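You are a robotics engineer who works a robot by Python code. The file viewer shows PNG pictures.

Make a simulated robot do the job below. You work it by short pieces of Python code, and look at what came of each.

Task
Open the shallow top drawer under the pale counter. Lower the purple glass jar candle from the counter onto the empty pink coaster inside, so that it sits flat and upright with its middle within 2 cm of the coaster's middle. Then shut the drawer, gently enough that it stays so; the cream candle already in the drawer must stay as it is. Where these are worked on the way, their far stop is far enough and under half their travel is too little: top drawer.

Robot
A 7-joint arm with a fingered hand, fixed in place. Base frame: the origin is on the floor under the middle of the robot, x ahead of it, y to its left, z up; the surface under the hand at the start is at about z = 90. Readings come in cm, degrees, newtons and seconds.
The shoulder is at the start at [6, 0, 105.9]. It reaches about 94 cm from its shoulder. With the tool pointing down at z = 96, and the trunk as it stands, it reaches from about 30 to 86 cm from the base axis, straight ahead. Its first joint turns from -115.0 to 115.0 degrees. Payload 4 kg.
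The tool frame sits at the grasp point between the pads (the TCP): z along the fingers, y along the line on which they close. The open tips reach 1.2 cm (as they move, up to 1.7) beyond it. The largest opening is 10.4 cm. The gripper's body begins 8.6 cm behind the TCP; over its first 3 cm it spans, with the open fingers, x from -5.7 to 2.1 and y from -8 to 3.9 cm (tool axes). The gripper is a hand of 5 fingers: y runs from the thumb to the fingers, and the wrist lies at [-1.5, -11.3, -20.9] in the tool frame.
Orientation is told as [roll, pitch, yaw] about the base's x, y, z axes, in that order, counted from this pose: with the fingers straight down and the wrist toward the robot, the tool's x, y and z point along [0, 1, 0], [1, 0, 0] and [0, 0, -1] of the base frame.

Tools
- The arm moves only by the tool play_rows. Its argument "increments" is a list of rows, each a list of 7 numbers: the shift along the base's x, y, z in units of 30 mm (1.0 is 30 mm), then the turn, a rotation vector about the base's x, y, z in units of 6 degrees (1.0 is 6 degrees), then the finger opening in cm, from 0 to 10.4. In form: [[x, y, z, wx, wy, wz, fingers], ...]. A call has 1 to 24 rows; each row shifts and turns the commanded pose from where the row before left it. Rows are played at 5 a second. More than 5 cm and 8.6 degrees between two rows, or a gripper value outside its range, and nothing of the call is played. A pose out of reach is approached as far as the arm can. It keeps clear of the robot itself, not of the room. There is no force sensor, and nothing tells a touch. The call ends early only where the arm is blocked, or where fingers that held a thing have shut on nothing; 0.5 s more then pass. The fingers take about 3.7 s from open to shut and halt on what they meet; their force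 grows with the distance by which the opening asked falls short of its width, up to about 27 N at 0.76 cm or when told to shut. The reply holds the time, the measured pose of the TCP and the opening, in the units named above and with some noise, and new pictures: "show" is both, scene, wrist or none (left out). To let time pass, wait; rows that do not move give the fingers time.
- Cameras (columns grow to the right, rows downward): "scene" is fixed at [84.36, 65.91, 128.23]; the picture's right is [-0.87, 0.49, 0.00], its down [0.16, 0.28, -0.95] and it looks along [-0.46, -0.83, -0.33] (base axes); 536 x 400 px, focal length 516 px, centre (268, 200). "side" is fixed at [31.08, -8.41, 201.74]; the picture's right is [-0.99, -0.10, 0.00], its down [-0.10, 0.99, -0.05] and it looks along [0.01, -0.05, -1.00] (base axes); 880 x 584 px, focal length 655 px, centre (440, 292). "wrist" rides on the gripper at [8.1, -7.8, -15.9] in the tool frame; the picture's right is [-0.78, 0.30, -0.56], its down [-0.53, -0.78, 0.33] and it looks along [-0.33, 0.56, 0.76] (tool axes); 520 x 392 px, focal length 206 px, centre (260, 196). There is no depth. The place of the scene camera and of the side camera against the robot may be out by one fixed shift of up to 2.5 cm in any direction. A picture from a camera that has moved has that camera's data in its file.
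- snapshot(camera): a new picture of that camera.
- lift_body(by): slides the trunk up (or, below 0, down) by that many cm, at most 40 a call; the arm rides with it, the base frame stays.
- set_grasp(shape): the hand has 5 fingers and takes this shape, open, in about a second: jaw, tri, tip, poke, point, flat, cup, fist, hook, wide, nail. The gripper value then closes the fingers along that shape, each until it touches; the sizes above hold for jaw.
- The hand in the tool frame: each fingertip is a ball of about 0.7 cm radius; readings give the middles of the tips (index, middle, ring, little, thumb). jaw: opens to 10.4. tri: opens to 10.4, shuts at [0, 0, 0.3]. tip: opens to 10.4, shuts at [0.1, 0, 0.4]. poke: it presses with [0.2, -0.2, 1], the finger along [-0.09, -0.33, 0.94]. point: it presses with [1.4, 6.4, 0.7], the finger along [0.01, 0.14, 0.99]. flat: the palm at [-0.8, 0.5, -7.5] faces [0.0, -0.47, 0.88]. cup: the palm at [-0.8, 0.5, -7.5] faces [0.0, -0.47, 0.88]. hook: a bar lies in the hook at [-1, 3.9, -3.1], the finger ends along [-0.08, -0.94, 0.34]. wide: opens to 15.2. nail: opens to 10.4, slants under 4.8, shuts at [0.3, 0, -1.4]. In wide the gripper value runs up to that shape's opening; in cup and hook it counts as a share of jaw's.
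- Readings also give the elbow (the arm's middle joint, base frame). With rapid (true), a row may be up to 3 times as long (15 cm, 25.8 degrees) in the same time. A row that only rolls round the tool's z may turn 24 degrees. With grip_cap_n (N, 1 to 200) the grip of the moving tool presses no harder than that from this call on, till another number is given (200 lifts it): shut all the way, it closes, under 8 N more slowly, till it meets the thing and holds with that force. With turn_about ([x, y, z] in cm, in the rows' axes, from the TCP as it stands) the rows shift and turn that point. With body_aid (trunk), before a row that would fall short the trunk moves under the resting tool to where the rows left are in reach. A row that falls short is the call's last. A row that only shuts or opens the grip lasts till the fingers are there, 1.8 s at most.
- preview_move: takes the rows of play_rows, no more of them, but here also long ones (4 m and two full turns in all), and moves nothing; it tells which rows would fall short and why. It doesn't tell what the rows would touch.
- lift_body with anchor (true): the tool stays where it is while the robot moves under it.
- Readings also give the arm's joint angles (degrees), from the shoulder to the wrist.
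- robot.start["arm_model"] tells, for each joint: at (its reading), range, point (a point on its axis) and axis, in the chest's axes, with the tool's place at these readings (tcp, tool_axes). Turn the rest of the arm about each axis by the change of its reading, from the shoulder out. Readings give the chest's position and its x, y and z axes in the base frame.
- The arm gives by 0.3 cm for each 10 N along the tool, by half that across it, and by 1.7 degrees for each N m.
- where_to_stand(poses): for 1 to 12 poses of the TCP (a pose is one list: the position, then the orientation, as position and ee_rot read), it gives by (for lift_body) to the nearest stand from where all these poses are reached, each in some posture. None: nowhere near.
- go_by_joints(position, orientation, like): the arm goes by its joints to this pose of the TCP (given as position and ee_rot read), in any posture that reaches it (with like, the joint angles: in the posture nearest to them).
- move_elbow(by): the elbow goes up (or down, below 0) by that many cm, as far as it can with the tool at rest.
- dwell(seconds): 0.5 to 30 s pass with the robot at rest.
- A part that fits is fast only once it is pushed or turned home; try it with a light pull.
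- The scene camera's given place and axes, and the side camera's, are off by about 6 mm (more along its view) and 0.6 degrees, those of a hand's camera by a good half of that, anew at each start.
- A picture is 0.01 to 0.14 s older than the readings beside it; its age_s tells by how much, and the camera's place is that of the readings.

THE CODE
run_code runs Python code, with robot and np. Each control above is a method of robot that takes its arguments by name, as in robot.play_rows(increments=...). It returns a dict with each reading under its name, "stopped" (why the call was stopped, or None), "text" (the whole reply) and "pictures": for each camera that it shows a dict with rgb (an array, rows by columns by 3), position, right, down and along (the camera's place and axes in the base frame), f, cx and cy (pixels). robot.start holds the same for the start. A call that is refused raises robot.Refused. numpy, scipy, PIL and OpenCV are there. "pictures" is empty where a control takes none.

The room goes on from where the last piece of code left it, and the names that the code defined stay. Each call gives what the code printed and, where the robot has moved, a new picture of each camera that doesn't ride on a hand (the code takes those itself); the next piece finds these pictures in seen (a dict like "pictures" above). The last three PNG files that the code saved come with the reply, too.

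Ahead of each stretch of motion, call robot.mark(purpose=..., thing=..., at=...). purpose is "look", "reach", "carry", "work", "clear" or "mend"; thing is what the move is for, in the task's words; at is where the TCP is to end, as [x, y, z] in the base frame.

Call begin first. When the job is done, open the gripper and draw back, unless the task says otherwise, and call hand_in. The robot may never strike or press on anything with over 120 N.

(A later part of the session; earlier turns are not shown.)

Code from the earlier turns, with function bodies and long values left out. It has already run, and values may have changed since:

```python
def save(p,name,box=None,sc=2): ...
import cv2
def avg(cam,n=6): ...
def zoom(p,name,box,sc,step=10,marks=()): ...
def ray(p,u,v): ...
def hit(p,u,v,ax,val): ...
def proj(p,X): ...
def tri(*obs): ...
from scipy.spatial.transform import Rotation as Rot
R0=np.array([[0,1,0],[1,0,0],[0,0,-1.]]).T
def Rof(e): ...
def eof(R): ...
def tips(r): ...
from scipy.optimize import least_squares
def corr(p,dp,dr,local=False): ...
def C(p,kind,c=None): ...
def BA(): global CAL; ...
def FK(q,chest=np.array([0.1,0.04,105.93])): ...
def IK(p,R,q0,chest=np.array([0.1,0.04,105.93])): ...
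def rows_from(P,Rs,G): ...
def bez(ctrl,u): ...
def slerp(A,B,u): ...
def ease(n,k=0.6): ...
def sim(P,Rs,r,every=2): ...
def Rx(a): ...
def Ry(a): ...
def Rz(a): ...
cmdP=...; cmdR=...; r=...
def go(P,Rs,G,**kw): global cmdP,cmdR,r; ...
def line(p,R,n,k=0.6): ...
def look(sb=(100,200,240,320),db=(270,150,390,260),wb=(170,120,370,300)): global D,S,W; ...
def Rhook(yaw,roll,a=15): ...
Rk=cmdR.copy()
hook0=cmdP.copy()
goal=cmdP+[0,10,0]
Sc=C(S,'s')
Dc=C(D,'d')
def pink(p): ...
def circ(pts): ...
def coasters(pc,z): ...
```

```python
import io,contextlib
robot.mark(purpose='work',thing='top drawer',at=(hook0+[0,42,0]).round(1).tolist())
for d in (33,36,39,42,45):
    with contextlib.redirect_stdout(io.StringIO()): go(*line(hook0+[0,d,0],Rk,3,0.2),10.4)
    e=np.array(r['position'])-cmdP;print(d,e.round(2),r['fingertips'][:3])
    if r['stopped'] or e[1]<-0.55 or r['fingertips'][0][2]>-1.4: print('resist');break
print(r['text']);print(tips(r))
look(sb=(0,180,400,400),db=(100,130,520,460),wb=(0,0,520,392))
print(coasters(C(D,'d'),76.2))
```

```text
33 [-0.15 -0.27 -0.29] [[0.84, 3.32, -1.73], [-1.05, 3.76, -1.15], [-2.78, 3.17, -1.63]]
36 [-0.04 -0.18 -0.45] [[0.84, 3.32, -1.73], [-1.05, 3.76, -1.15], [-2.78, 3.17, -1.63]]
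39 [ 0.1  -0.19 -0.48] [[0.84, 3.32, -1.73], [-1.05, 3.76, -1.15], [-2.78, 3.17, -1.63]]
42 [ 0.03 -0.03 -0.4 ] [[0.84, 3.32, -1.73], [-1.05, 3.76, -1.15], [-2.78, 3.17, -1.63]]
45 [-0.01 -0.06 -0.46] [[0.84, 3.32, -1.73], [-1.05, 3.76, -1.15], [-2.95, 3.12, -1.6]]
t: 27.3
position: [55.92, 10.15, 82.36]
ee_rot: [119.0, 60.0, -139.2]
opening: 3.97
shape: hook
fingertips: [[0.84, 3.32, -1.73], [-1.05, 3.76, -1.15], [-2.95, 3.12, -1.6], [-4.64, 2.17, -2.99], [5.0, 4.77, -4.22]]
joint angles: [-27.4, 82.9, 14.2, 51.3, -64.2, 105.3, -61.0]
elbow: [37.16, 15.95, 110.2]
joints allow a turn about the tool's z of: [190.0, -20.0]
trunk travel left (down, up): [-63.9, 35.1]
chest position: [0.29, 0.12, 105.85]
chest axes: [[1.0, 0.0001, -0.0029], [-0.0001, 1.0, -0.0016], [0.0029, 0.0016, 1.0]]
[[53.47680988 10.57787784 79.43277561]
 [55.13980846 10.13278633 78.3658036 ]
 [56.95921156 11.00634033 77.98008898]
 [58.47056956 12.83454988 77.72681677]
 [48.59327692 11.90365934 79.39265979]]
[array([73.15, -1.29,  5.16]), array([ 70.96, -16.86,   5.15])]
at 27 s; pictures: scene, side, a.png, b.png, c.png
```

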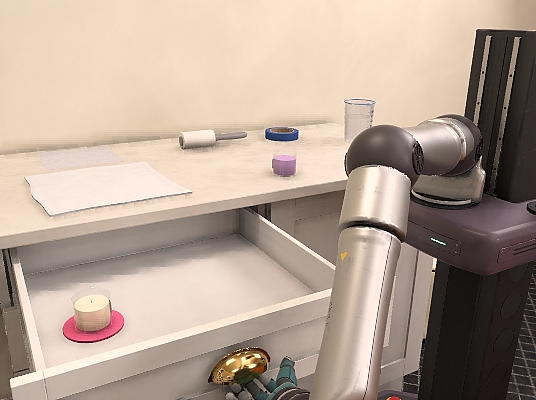

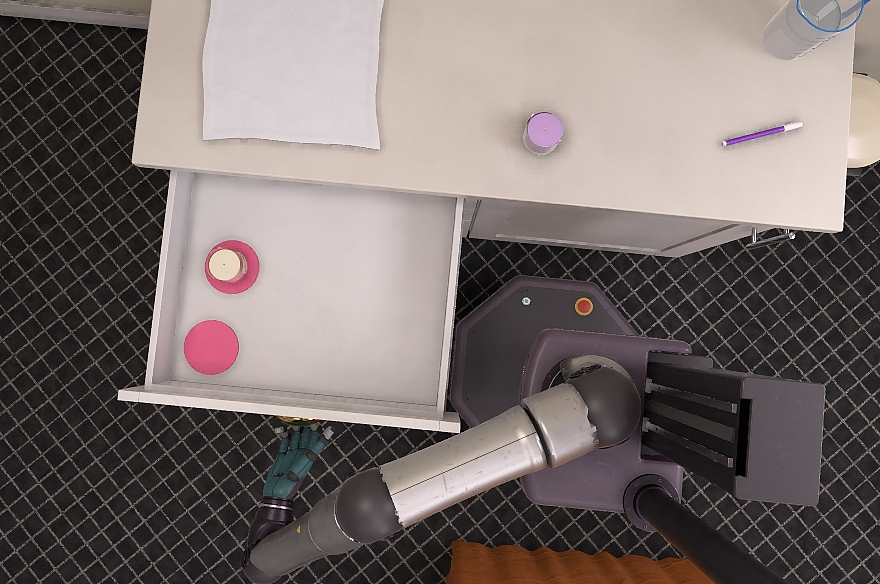

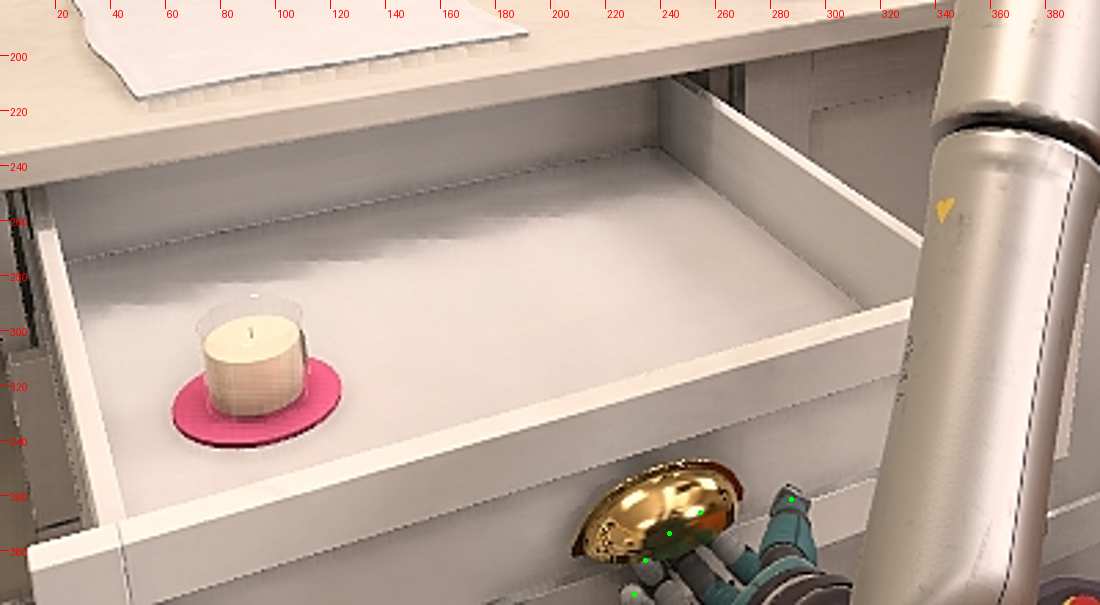

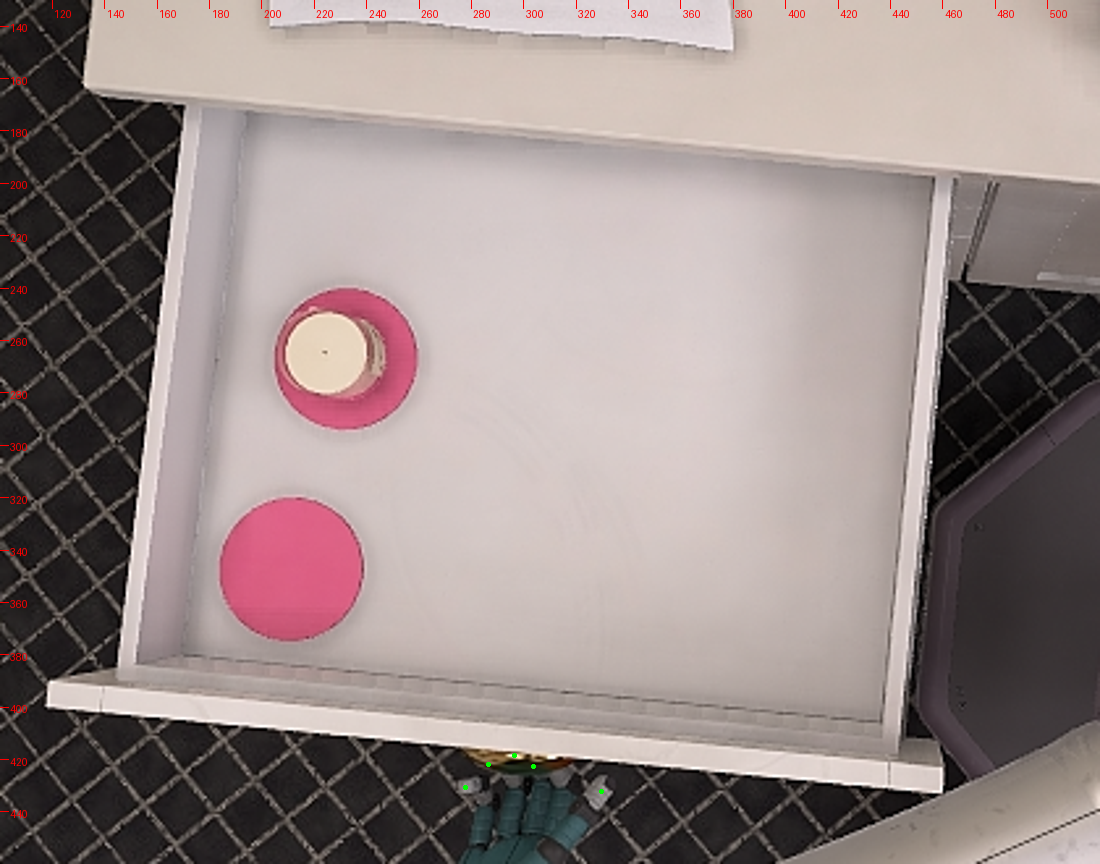

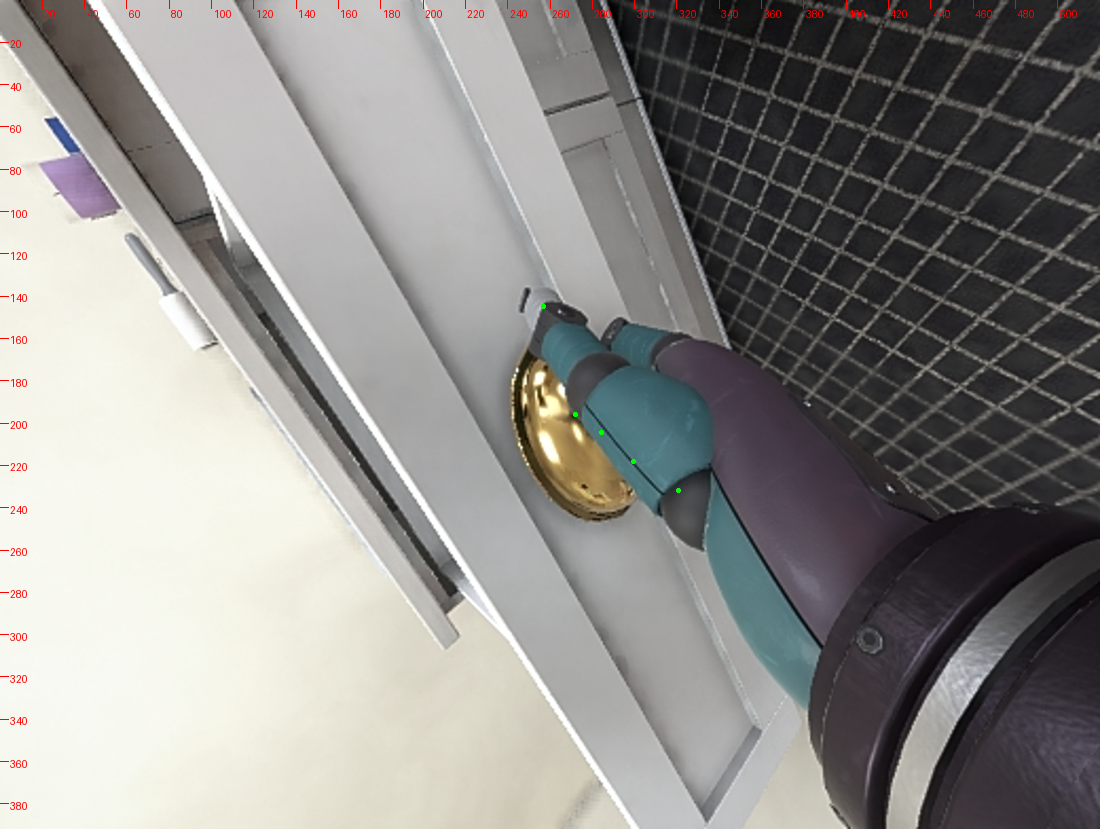

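```python
S5,D5,r5=S,D,r;hook1=cmdP.copy()
Sc=C(S,'s');Dc=C(D,'d')
print('front',tri((Sc,11.5,386.5),(Dc,117.8,399.5)),hit(Dc,460,432.5,2,86.6),'back wall',hit(Sc,239.5,233,2,75.7))
for z in (75.8,76.2,76.6): print(z,coasters(Dc,z),coasters(Sc,z))
print('cream wick',tri((Sc,91.4,299),(Dc,224,264.3)))
YF=8.6
def boxes(YF): return {'front':([25.1,YF-3,72.5],[84.8,YF,86.6]),'pull':([50,YF,78.2],[60.3,YF+2.8,82]),'counter':([-37,-95,87],[86,-32.1,90]),'wallL':([80.6,-36,74],[82,YF,83]),'wallR':([28,-36,74],[29.6,YF,83]),'cream':([67.8,YF-28.7,76],[74.2,YF-22.3,82.2])}
def hand_spheres(ft):
    sp=[(t,0.85) for t in np.array(ft)]
    sp+=[(np.array(c),q) for c,q in [((0.9,5.9,-4),1),((-1,6.4,-3.8),1),((-2.9,5.9,-4.1),1),((-4.8,4.4,-4.8),1),((1,3,-7),1.4),((-4.5,2,-7.5),1.4),((-1.5,-1,-10),4),((-1.5,-6,-14),4.5),((-1.5,-11.3,-20.9),5.5),((8.1,-7.8,-15.9),3)]]
    return sp
def clear(P,Rs,ft,YF):
    out=[]
    for p,R in zip(P,Rs):
        best=(99,)
        for j,(c,q) in enumerate(hand_spheres(ft)):
            w=p+R@c
            for n,(a,b) in boxes(YF).items():
                d=np.linalg.norm(np.maximum(0,np.maximum(np.array(a)-w,w-np.array(b))))-q
                if d<best[0]: best=(round(float(d),1),n,j)
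        out.append(best)
    print(out)
def lim(P,Rs):
    a=np.array(rows_from(P,Rs,[0]*len(P)));print('step',(np.linalg.norm(a[:,:3],axis=1)*3).round(1),(np.linalg.norm(a[:,3:6],axis=1)*6).round(1))
def arc(ctrl,U):
    u=np.linspace(0,1,400);p=np.array([bez(ctrl,x) for x in u]);L=np.r_[0,np.cumsum(np.linalg.norm(np.diff(p,axis=0),axis=1))]
    return [bez(ctrl,np.interp(x*L[-1],L,u)) for x in U]
Rg=Rz(-45)@R0
print(np.degrees(Rot.from_matrix(Rg@Rk.T).as_rotvec()))
CAND=np.array([16.25,-43.35]);pre=np.r_[CAND,103.5]+Rg@[0.2,0,0]
PA=[hook1+d for d in ([0,-.2,-.7],[0,-.3,-1.8],[0,-.1,-2.7],[0,1.2,-3.0],[0,3,-2.6],[0,4.4,-1.0],[-.2,5,1.8],[-.5,5,5.2],[-1,4.8,8.8],[-1.6,4.3,12.2],[-2.2,3.6,15])]
fa=[0,0,0,0,.02,.05,.09,.14,.19,.24,.28];RA=[slerp(Rk,Rg,f) for f in fa]
U=ease(22,0.6)[1:]
PB=arc([PA[-1],PA[-1]+[-5,-6,12],[24,-34,112],pre],U);RB=[slerp(Rk,Rg,.28+.72*min(1,u*1.08)) for u in U]
lim([cmdP]+PA+PB,[cmdR]+RA+RB)
clear([p+[0,0,-.3] for p in PA+PB],RA+RB,r['fingertips'],YF)
sim(PA+PB+[pre-[0,0,9.5]],RA+RB+[Rg],r,3)
print(robot.preview_move(increments=rows_from([cmdP]+PA+PB[1::2],[cmdR]+RA+RB[1::2],[10.4]*30))['text'])
```

```text
front (array([84.71,  8.64, 86.54]), [0.07, 0.07]) [25.07446119  8.54539342 86.6       ] back wall [ 29.22843697 -43.26657038  75.7       ]
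75.8 [array([73.29, -1.27,  5.17]), array([ 71.09, -16.89,   5.16])] [array([ 70.9 , -17.51,   5.25])]
76.2 [array([73.15, -1.29,  5.16]), array([ 70.96, -16.86,   5.15])] [array([ 71.  , -16.86,   5.21])]
76.6 [array([73.02, -1.31,  5.14]), array([ 70.83, -16.83,   5.13])] [array([ 71.09, -16.22,   5.17])]
cream wick (array([ 70.93, -16.91,  81.31]), [0.06, 0.06])
[  40.85489754 -134.01343529 -110.51728051]
step [0.7 1.1 0.9 1.3 1.8 2.1 2.9 3.4 3.6 3.5 2.9 1.6 2.  2.5 2.9 3.2 3.5 3.7
 3.9 4.1 4.2 4.2 4.2 4.2 4.1 3.9 3.7 3.5 3.2 2.9 2.5 2.  1.6] [0.  0.  0.  0.  3.6 5.4 7.1 8.9 8.9 8.9 7.1 3.  4.  4.8 5.6 6.2 6.8 7.2
 7.6 7.9 8.1 8.2 8.2 8.1 7.9 7.6 7.2 6.8 6.2 5.6 1.5 0.  0. ]
[(-0.8, 'pull', 0), (-0.5, 'pull', 0), (0.4, 'pull', 0), (0.8, 'pull', 0), (1.9, 'pull', 0), (2.6, 'pull', 1), (3.3, 'pull', 1), (3.7, 'pull', 1), (5.9, 'pull', 6), (6.9, 'front', 1), (8.3, 'front', 6), (8.5, 'front', 6), (8.8, 'front', 6), (9.3, 'front', 6), (10.3, 'front', 6), (11.6, 'front', 4), (12.6, 'front', 4), (13.9, 'front', 4), (15.5, 'front', 4), (17.7, 'front', 4), (20.4, 'front', 4), (23.3, 'counter', 1), (21.2, 'counter', 1), (19.6, 'counter', 1), (18.4, 'counter', 1), (17.8, 'counter', 1), (17.5, 'counter', 1), (17.2, 'counter', 1), (16.7, 'counter', 1), (16.0, 'counter', 1), (15.2, 'counter', 1), (14.3, 'counter', 1), (13.5, 'counter', 1)]
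0 [55.9 10.  82.1] [-27.  83.  14.  52. -64. 104. -61.] 0.0 el [ 37.  16. 110.] wr [56. 33. 86.]
3 [55.9 11.4 79.8] [-29.  87.  14.  46. -64. 105. -62.] 0.0 el [ 37.  17. 107.] wr [56. 35. 84.]
6 [55.7 15.2 84.6] [-31.  86.  16.  36. -60. 112. -54.] 0.0 el [ 36.  18. 109.] wr [59. 38. 91.]
9 [54.3 14.5 95. ] [-26.  69.  17.  45. -52. 114. -32.] 0.01 el [ 36.  15. 118.] wr [ 61.  35. 105.]
12 [ 52.2  11.8 100.4] [-21.  57.  18.  56. -47. 111. -20.] 0.0 el [ 33.  11. 125.] wr [ 60.  31. 113.]
15 [ 48.    5.5 104.3] [-13.  39.  17.  75. -41. 101.  -8.] 0.0 el [ 28.   5. 133.] wr [ 56.  22. 120.]
18 [ 42.2  -3.6 107. ] [ -2.  19.  13.  94. -36.  86.   1.] 0.0 el [ 17.   1. 139.] wr [ 48.  10. 126.]
21 [ 35.7 -14.1 108.4] [ 10.  -1.   3. 110. -31.  69.   0.] 0.0 el [  6.   0. 141.] wr [ 39.  -4. 130.]
24 [ 29.  -24.6 108.5] [ 21. -12. -15. 117. -21.  52. -11.] 0.0 el [ -0.   3. 140.] wr [ 27. -17. 131.]
27 [ 23.  -33.9 107.4] [ 25.  -9. -40. 116.   4.  40. -34.] 0.01 el [  1.   2. 140.] wr [ 17. -27. 129.]
30 [ 18.3 -40.7 105.2] [ 35.   6. -52. 111.  43.  44. -68.] 0.01 el [  9.  -2. 141.] wr [  9. -34. 126.]
33 [ 16.4 -43.2  94. ] [ 52.  24. -44. 115.  73.  43. -99.] 0.02 el [ 15. -11. 138.] wr [  7. -36. 115.]
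every row is in reach
fingertips at the last pose, as now bent (base frame): [[19.2, -45.0, 105.1], [18.2, -46.5, 104.5], [16.5, -47.5, 105.0], [14.5, -48.0, 106.4], [23.3, -43.1, 107.6]]
at 27 s; pictures: scene, side
```

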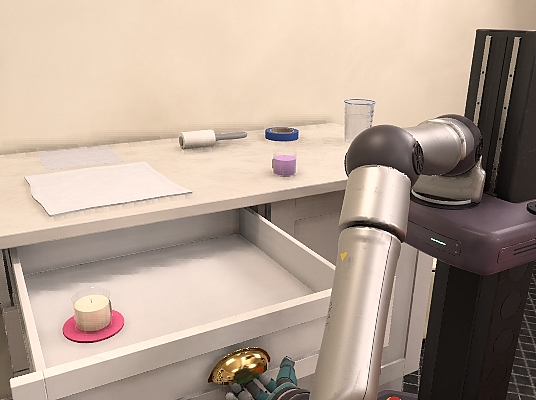

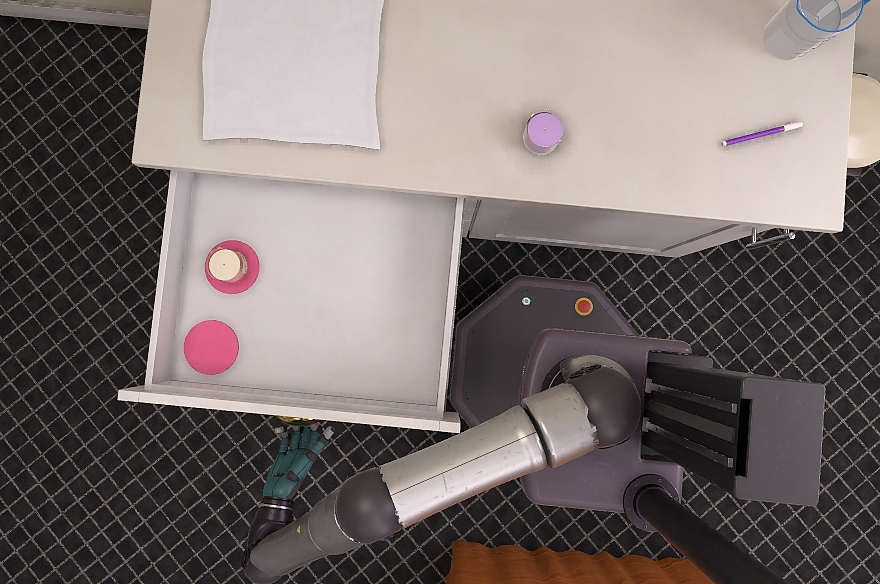

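```python
Rg=Rz(-30)@R0;pre=np.r_[CAND,103.0]+Rg@[0.15,0,0]
PA=[hook1+d for d in ([0,-.2,-.7],[0,-.3,-1.8],[0,-.1,-2.7],[0,1.2,-3.0],[0,2.9,-2.6],[0,4.1,-1.0],[-.2,4.4,1.8],[-.5,4.3,5.2],[-1,4.0,8.8],[-1.6,3.4,12.2],[-2.2,2.6,15])]
fa=[0,0,0,0,.02,.05,.09,.138,.186,.234,.275];RA=[slerp(Rk,Rg,f) for f in fa]
U=ease(22,0.6)[1:]
PB=arc([PA[-1],PA[-1]+[-5,-6,11],[24,-34,111],pre],U);RB=[slerp(Rk,Rg,.275+.725*min(1,u*1.04)) for u in U]
lim([cmdP]+PA+PB,[cmdR]+RA+RB);clear([p+[0,0,-.3] for p in PA],RA,r['fingertips'],YF)
robot.mark(purpose='clear',thing='top drawer',at=PA[-1].round(1).tolist())
go(PA,RA,10.4)
if not r['stopped'] and np.linalg.norm(np.array(r['position'])-cmdP)<1:
    robot.mark(purpose='reach',thing='purple glass jar candle',at=pre.round(1).tolist())
    go(PB,RB,10.4)
    if not r['stopped']:
        r=robot.set_grasp(shape='tri');print(r['text'])
look(sb=(220,50,360,190),db=(100,60,640,460),wb=(100,100,420,392))
print(coasters(C(D,'d'),76.2))
```

```text
step [0.7 1.1 0.9 1.3 1.7 2.  2.8 3.4 3.6 3.5 3.  1.5 2.  2.4 2.8 3.1 3.4 3.7
 3.9 4.  4.1 4.1 4.1 4.1 4.  3.9 3.7 3.4 3.1 2.8 2.4 2.  1.5] [0.  0.  0.  0.  3.4 5.1 6.8 8.1 8.1 8.1 6.9 2.8 3.6 4.4 5.1 5.7 6.2 6.7
 7.  7.3 7.4 7.5 7.5 7.4 7.3 7.  6.7 6.2 5.7 5.1 4.4 1.5 0. ]
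[(-0.8, 'pull', 0), (-0.5, 'pull', 0), (0.4, 'pull', 0), (0.8, 'pull', 0), (1.8, 'pull', 0), (2.4, 'pull', 1), (2.8, 'pull', 1), (3.2, 'pull', 1), (5.5, 'pull', 6), (6.4, 'front', 1), (8.0, 'front', 6)]
t: 30.9
position: [53.71, 12.7, 97.74]
ee_rot: [-67.6, 83.6, 5.1]
opening: 4.0
shape: hook
fingertips: [[0.84, 3.32, -1.73], [-1.05, 3.76, -1.15], [-2.77, 3.11, -1.56], [-4.64, 2.17, -2.99], [5.0, 4.77, -4.22]]
joint angles: [-23.7, 60.7, 16.1, 52.7, -46.7, 108.4, -31.3]
elbow: [33.79, 12.4, 123.26]
joints allow a turn about the tool's z of: [160.0, -20.0]
trunk travel left (down, up): [-63.9, 35.1]
chest position: [0.2, 0.18, 105.9]
chest axes: [[1.0, 0.0, -0.0019], [0.0, 1.0, -0.0016], [0.0019, 0.0016, 1.0]]
stopped None cmd [53.73 12.81 97.82] err [-0.02 -0.11 -0.08] [0.04 0.17 0.03]
[[53.79 14.63 94.43]
 [55.46 13.52 94.16]
 [57.14 13.39 95.  ]
 [59.24 14.19 96.19]
 [50.74 18.26 92.66]]
t: 36.8
position: [16.28, -43.26, 102.91]
ee_rot: [0.1, -0.1, -30.0]
opening: 4.0
shape: hook
fingertips: [[0.84, 3.32, -1.73], [-1.05, 3.76, -1.15], [-2.77, 3.11, -1.56], [-4.64, 2.17, -2.99], [5.0, 4.77, -4.22]]
joint angles: [51.5, 17.5, -46.5, 104.6, 56.2, 59.3, -93.6]
elbow: [12.73, -8.11, 139.34]
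joints allow a turn about the tool's z of: [230.0, -140.0]
trunk travel left (down, up): [-63.9, 35.1]
chest position: [-0.02, -0.04, 105.85]
chest axes: [[1.0, 0.0, -0.0002], [0.0, 1.0, 0.0005], [0.0002, -0.0005, 1.0]]
stopped None cmd [ 16.32 -43.22 103.  ] err [-0.04 -0.04 -0.09] [ 0.04 -0.14  0.  ]
[[ 19.57 -44.19 104.65]
 [ 19.01 -46.05 104.06]
 [ 17.58 -47.21 104.47]
 [ 15.83 -48.37 105.9 ]
 [ 22.9  -41.32 107.15]]
t: 37.7
position: [16.24, -43.28, 102.92]
ee_rot: [0.1, -0.1, -30.0]
opening: 9.75
shape: tri
fingertips: [[0.91, 5.61, 0.32], [-0.93, 5.75, 0.41], [-2.48, -0.59, -5.13], [-3.7, -0.7, -5.81], [0.69, -5.44, 0.23]]
joint angles: [51.4, 17.5, -46.4, 104.7, 56.2, 59.2, -93.6]
elbow: [12.65, -8.11, 139.27]
trunk travel left (down, up): [-63.9, 35.1]
chest position: [-0.02, -0.04, 105.85]
chest axes: [[1.0, 0.0, -0.0002], [0.0, 1.0, 0.0005], [0.0002, -0.0005, 1.0]]
[array([73.15, -1.19,  5.15]), array([ 70.96, -16.76,   5.13])]
at 38 s; pictures: scene, side, a.png, b.png, c.png
```

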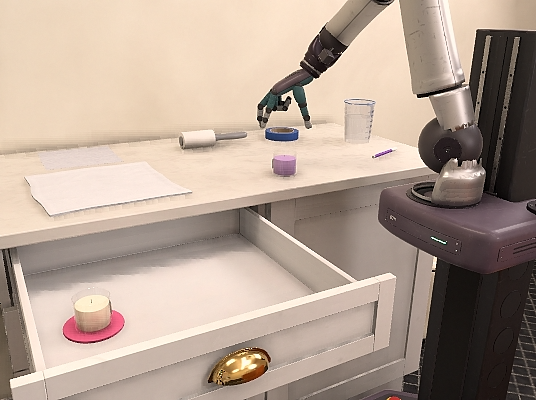

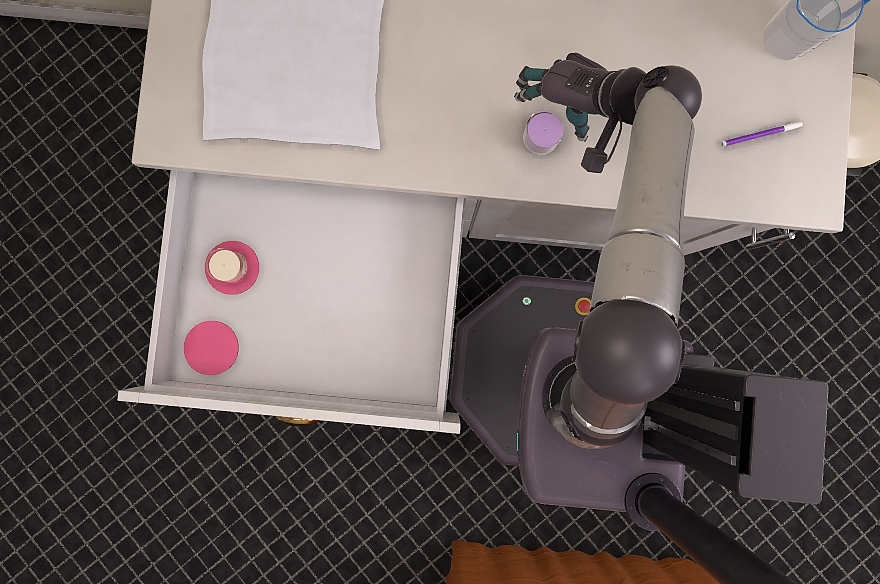

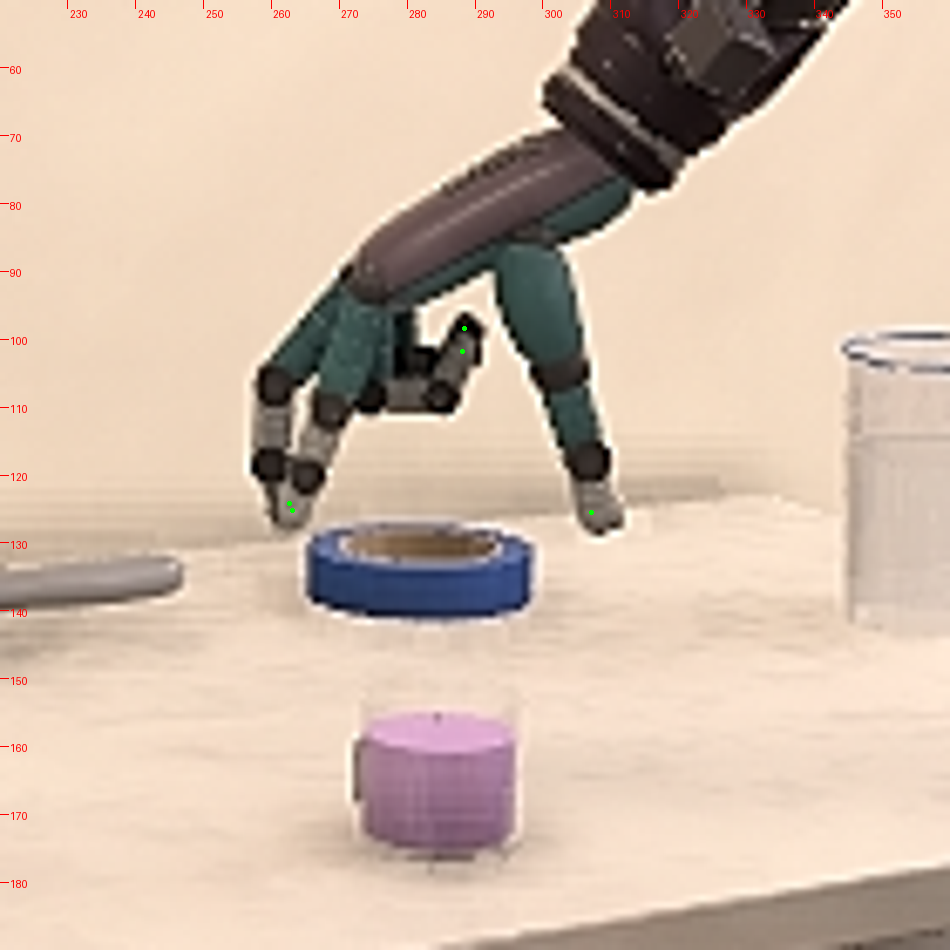

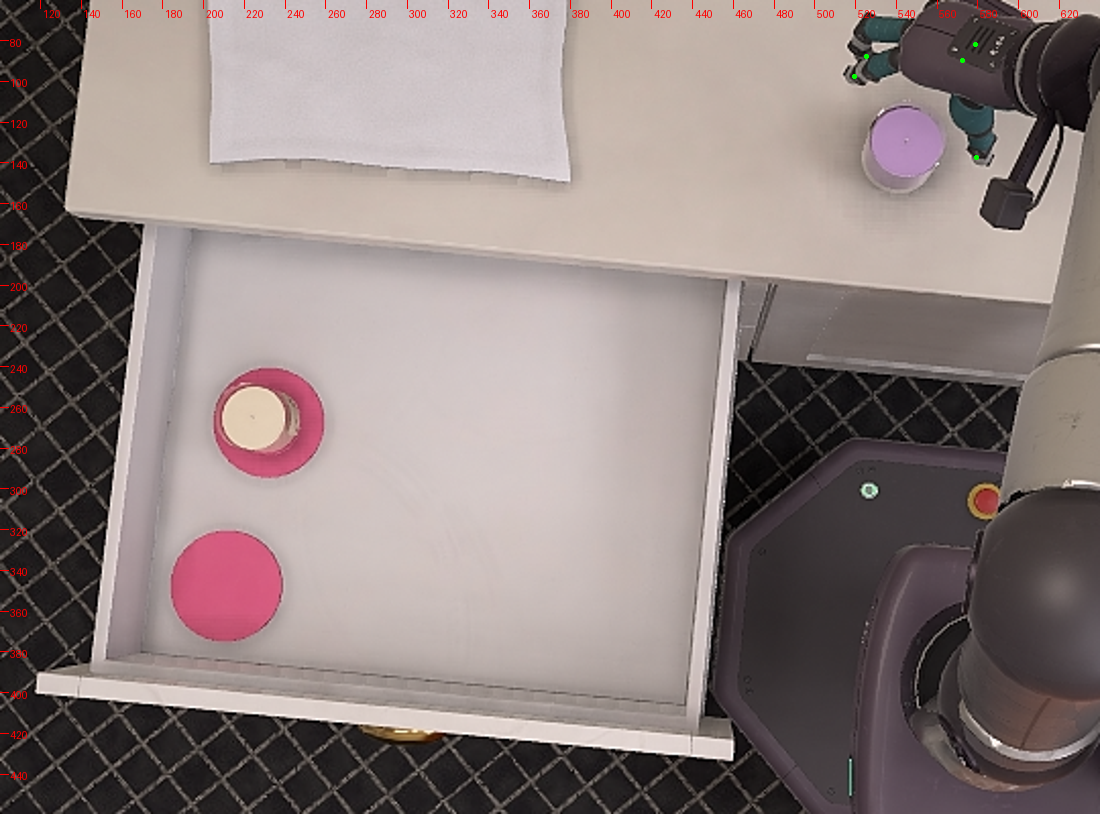

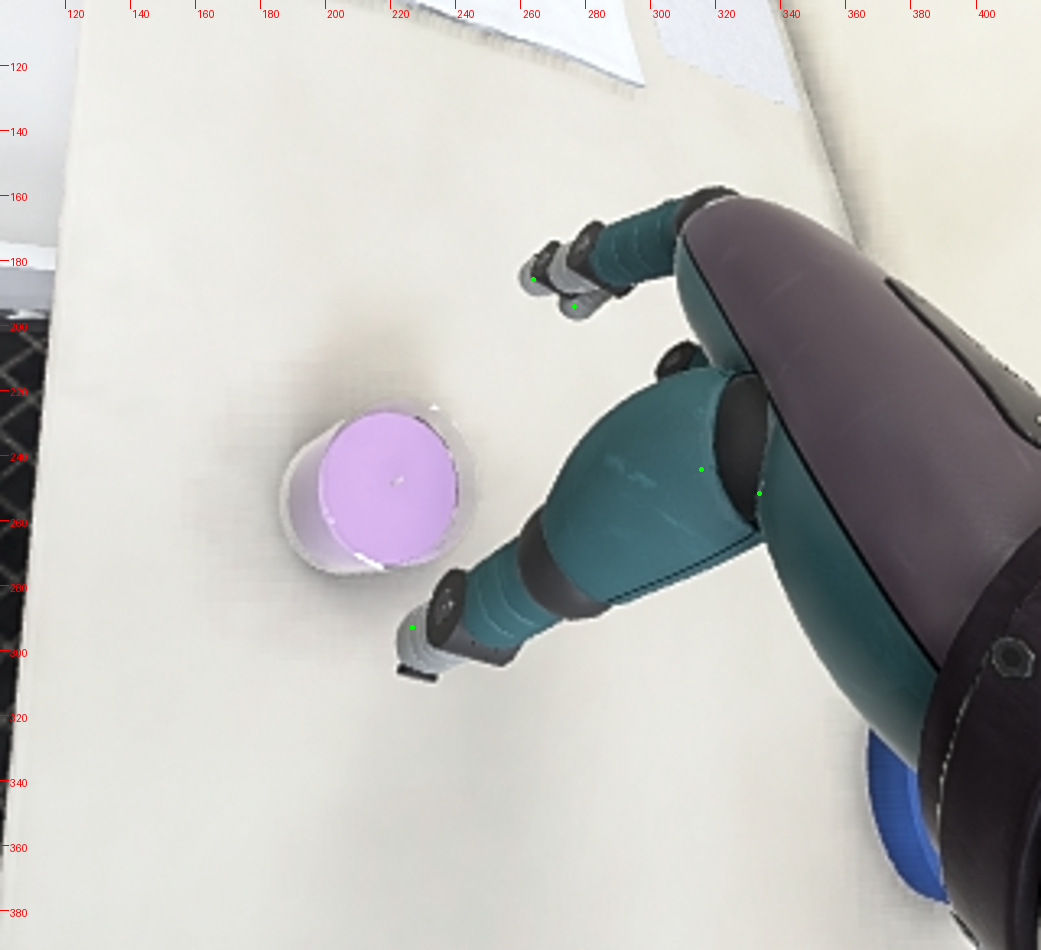

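```python
W6=W;Wc=C(W,'w');Sc=C(S,'s');Dc=C(D,'d')
print(tri((Wc,222.5,247.7),(Sc,284.5,155.8),(Dc,544.7,129.3)))
wax=[(198,250),(204,233),(218,226.3),(232,230.5),(240.7,248),(236,265),(221,273.5),(206,267)]
rim=[(234,225.3),(213,272.3),(202,260.3),(246,250),(222,223.5)]
bot=[(186,254),(192,270),(205,276.3),(191,238.5)]
for nm,pts,zs in (('wax',wax,(93.8,94.1,94.4)),('rim',rim,(95.4,95.7,96,96.3)),('bot',bot,(90,90.3))):
    for z in zs: print(nm,z,circ(np.array([hit(Wc,*uv,2,z) for uv in pts])))
print(robot.snapshot(camera='wrist').get('fingertips'))
zoom(W,'a.png',(175,210,260,290),11,5)
```

```text
(array([ 16.2 , -43.46,  94.62]), [0.12, 0.05, 0.09])
wax 93.8 [ 16.21 -43.72   2.94]
wax 94.1 [ 16.18 -43.59   2.9 ]
wax 94.4 [ 16.15 -43.45   2.87]
rim 95.4 [ 16.11 -43.47   3.05]
rim 95.7 [ 16.08 -43.33   3.02]
rim 96 [ 16.05 -43.19   2.98]
rim 96.3 [ 16.02 -43.05   2.94]
bot 90 [ 16.25 -43.6    3.2 ]
bot 90.3 [ 16.23 -43.48   3.17]
None
at 38 s; pictures: a.png
```

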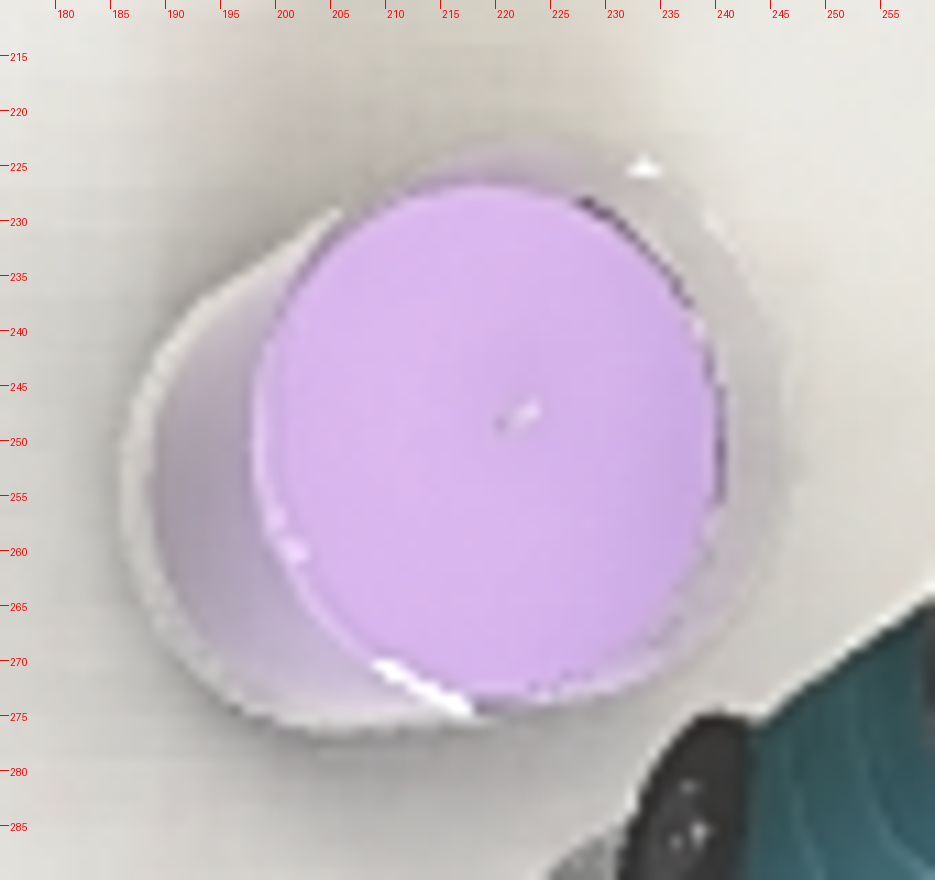

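```python
CAND=np.array([16.2,-43.47]);grasp=np.r_[CAND+[.05,.05],94.05]
robot.mark(purpose='reach',thing='purple glass jar candle',at=grasp.round(1).tolist())
P,Rs=line(grasp,Rg,8,0.9)
go(P+[grasp]*2,Rs+[Rg]*2,[10.2,10,9.7,9.4,9.1,8.8,8.6,8.4,0,0],grip_cap_n=14)
look(sb=(240,105,330,190),db=(490,70,620,180),wb=(170,130,370,330))
```

```text
t: 42.3
position: [16.27, -43.4, 93.99]
ee_rot: [0.1, 0.0, -30.0]
opening: 5.28
shape: tri
fingertips: [[0.89, 3.14, 0.4], [-0.92, 3.34, 0.34], [-2.48, -0.72, -6.29], [-3.56, -0.76, -6.64], [-0.03, -3.75, 0.29]]
joint angles: [57.7, 26.9, -40.2, 110.3, 69.5, 53.7, -109.2]
elbow: [14.44, -13.3, 137.3]
joints allow a turn about the tool's z of: [250.0, -160.0]
trunk travel left (down, up): [-63.9, 35.1]
chest position: [-0.01, -0.06, 105.85]
chest axes: [[1.0, 0.0, -0.0003], [0.0, 1.0, 0.0007], [0.0003, -0.0007, 1.0]]
stopped None cmd [ 16.25 -43.42  94.05] err [ 0.02  0.02 -0.06] [ 0.09 -0.05  0.  ]
[[ 19.43 -44.2   93.59]
 [ 18.7  -45.87  93.65]
 [ 14.4  -45.2  100.28]
 [ 13.83 -46.11 100.62]
 [ 13.01 -41.55  93.7 ]]
at 42 s; pictures: scene, side, a.png, b.png, c.png
```

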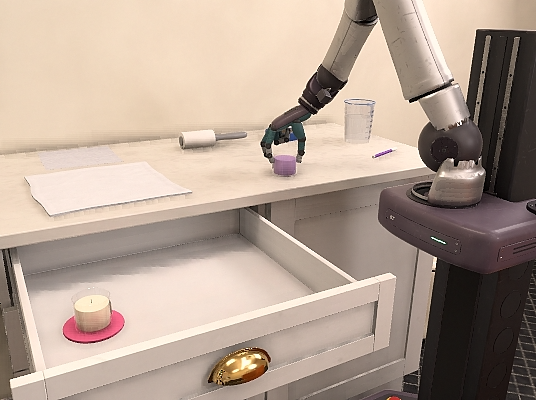

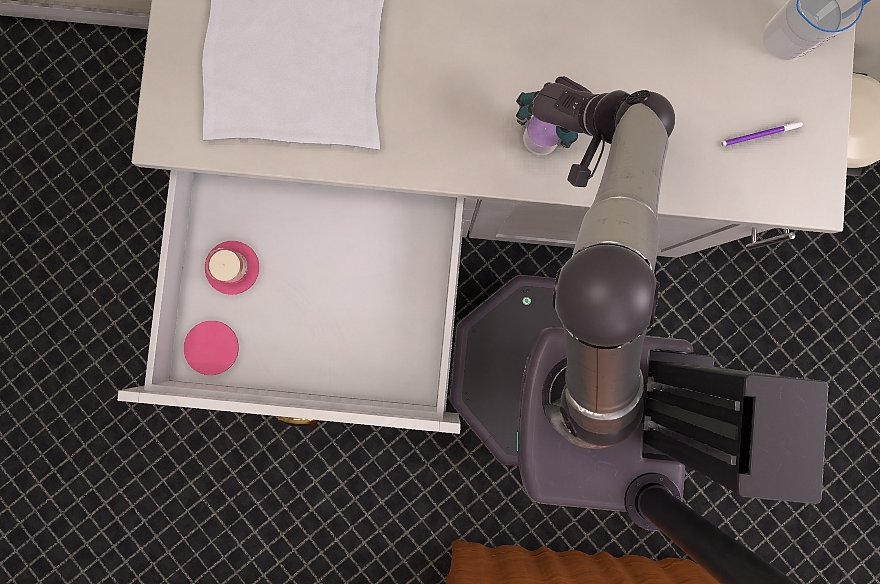

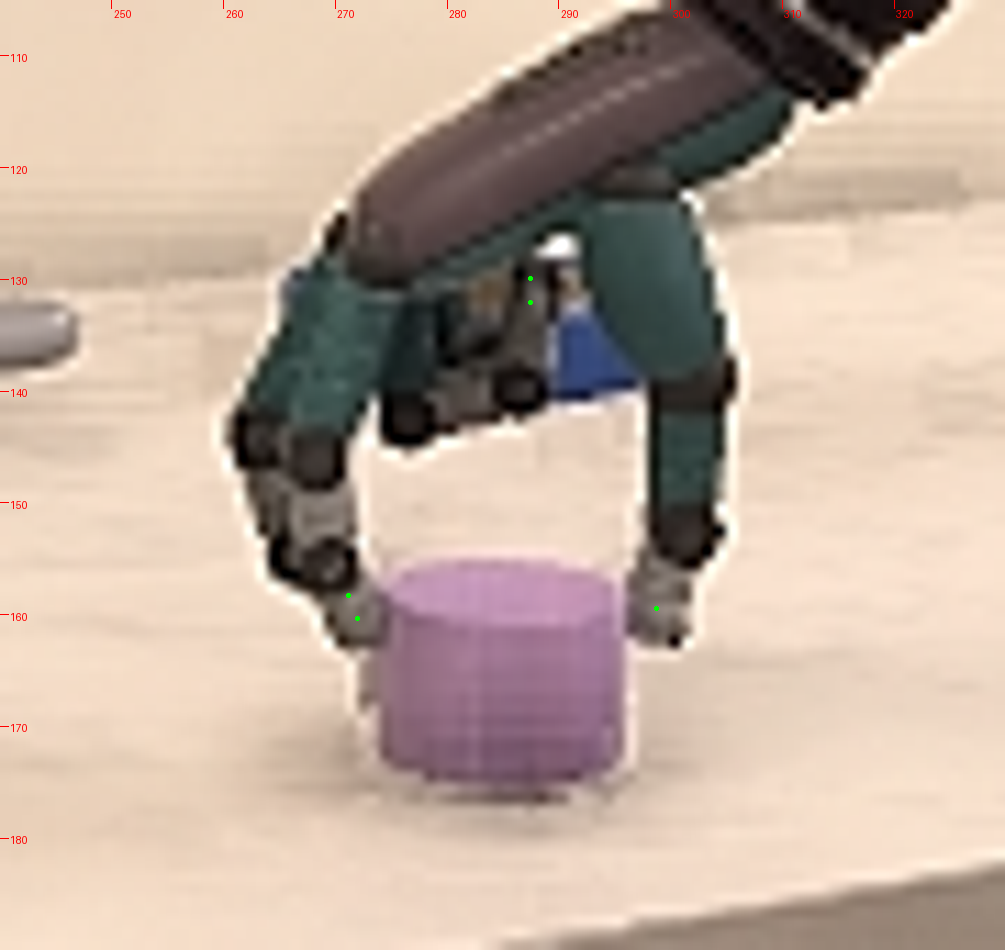

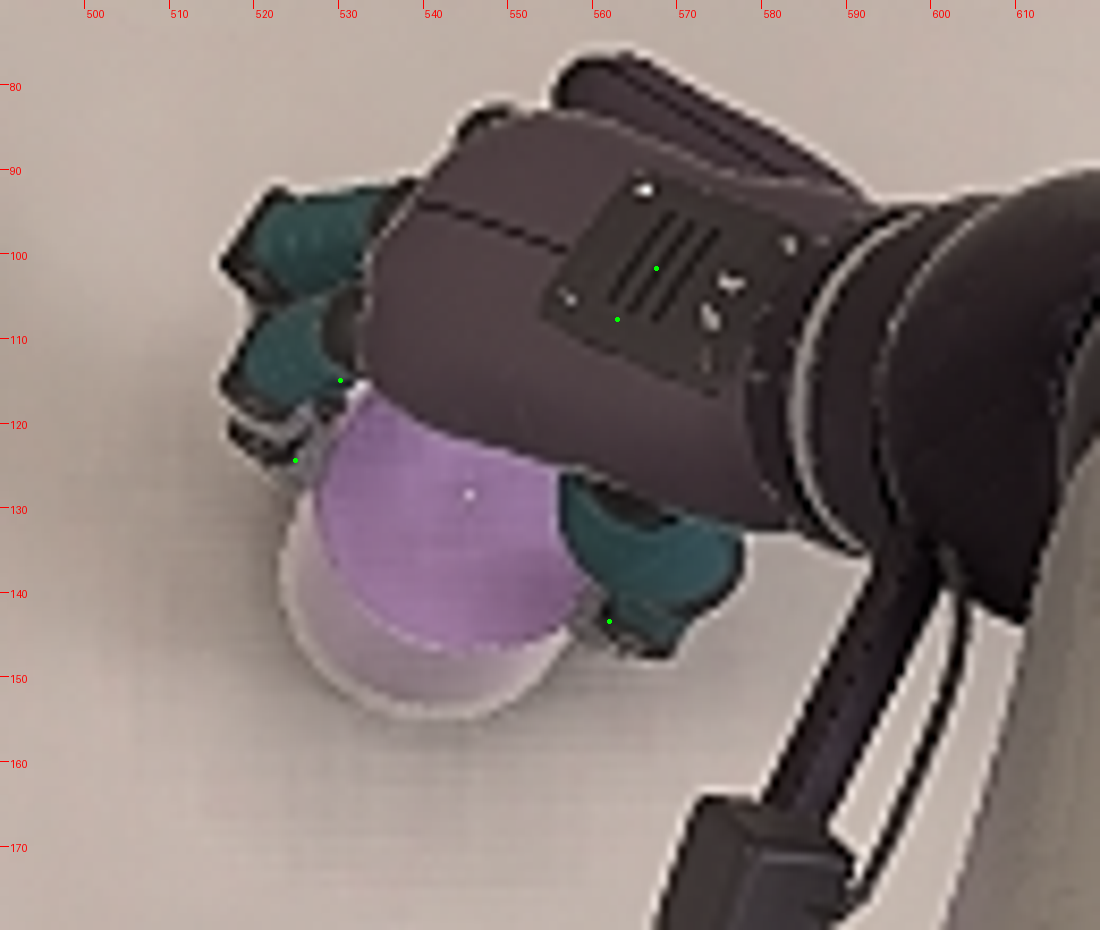

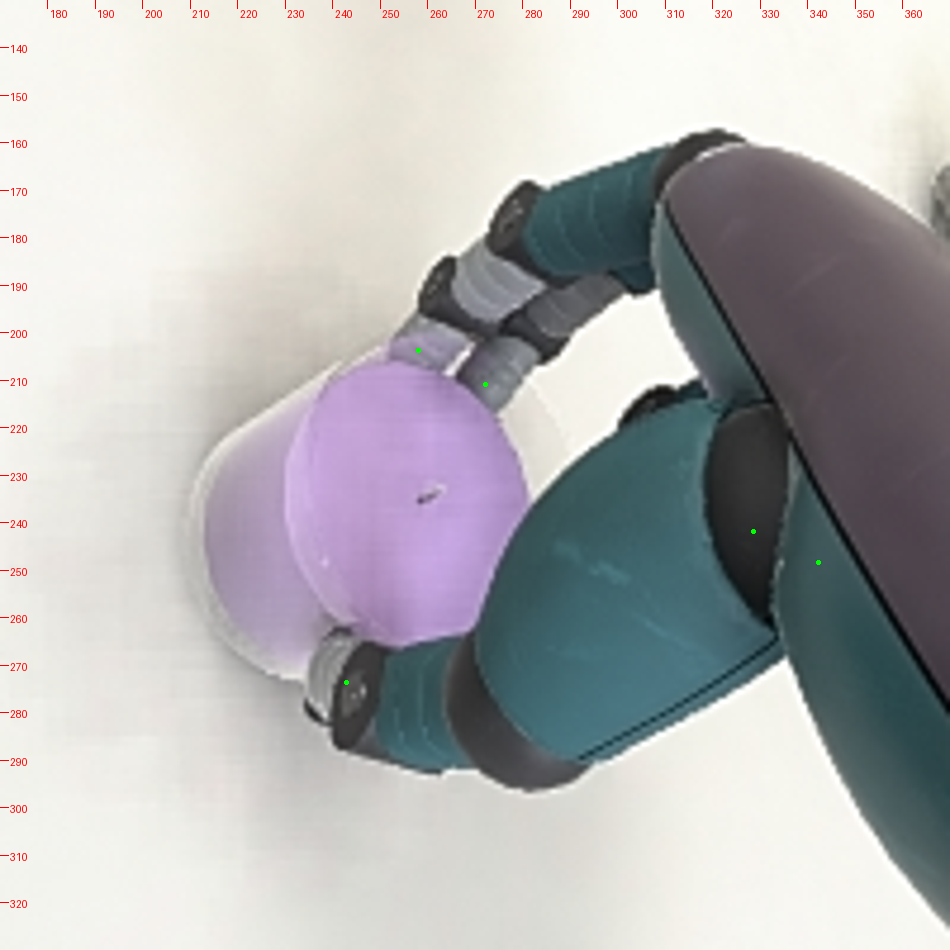

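```python
W7=W;r7=r
up=grasp+[0.6,0.5,5.0]
robot.mark(purpose='carry',thing='purple glass jar candle',at=up.round(1).tolist())
go(arc([grasp,grasp+[0,0,3],up],ease(6,0.8)[1:]),[Rg]*6,0)
look(sb=(240,95,330,190),db=(490,60,620,180),wb=(170,130,370,330))
```

```text
t: 43.9
position: [16.77, -42.94, 98.87]
ee_rot: [0.1, -0.1, -30.0]
opening: 5.26
shape: tri
fingertips: [[0.89, 3.14, 0.4], [-0.92, 3.34, 0.34], [-2.53, -0.58, -6.59], [-3.73, -0.53, -7.03], [-0.03, -3.75, 0.29]]
joint angles: [53.9, 20.5, -42.9, 108.4, 61.3, 55.3, -99.7]
elbow: [13.06, -9.77, 138.74]
joints allow a turn about the tool's z of: [240.0, -160.0]
trunk travel left (down, up): [-63.9, 35.1]
chest position: [-0.01, -0.04, 105.85]
chest axes: [[1.0, 0.0, -0.0003], [0.0, 1.0, 0.0006], [0.0003, -0.0006, 1.0]]
stopped None cmd [ 16.85 -42.92  99.05] err [-0.08 -0.02 -0.18] [ 0.04 -0.14  0.  ]
[[ 19.94 -43.74  98.48]
 [ 19.2  -45.41  98.53]
 [ 14.99 -44.85 105.45]
 [ 14.43 -45.91 105.89]
 [ 13.51 -41.09  98.57]]
at 44 s; pictures: scene, side, a.png, b.png, c.png
```

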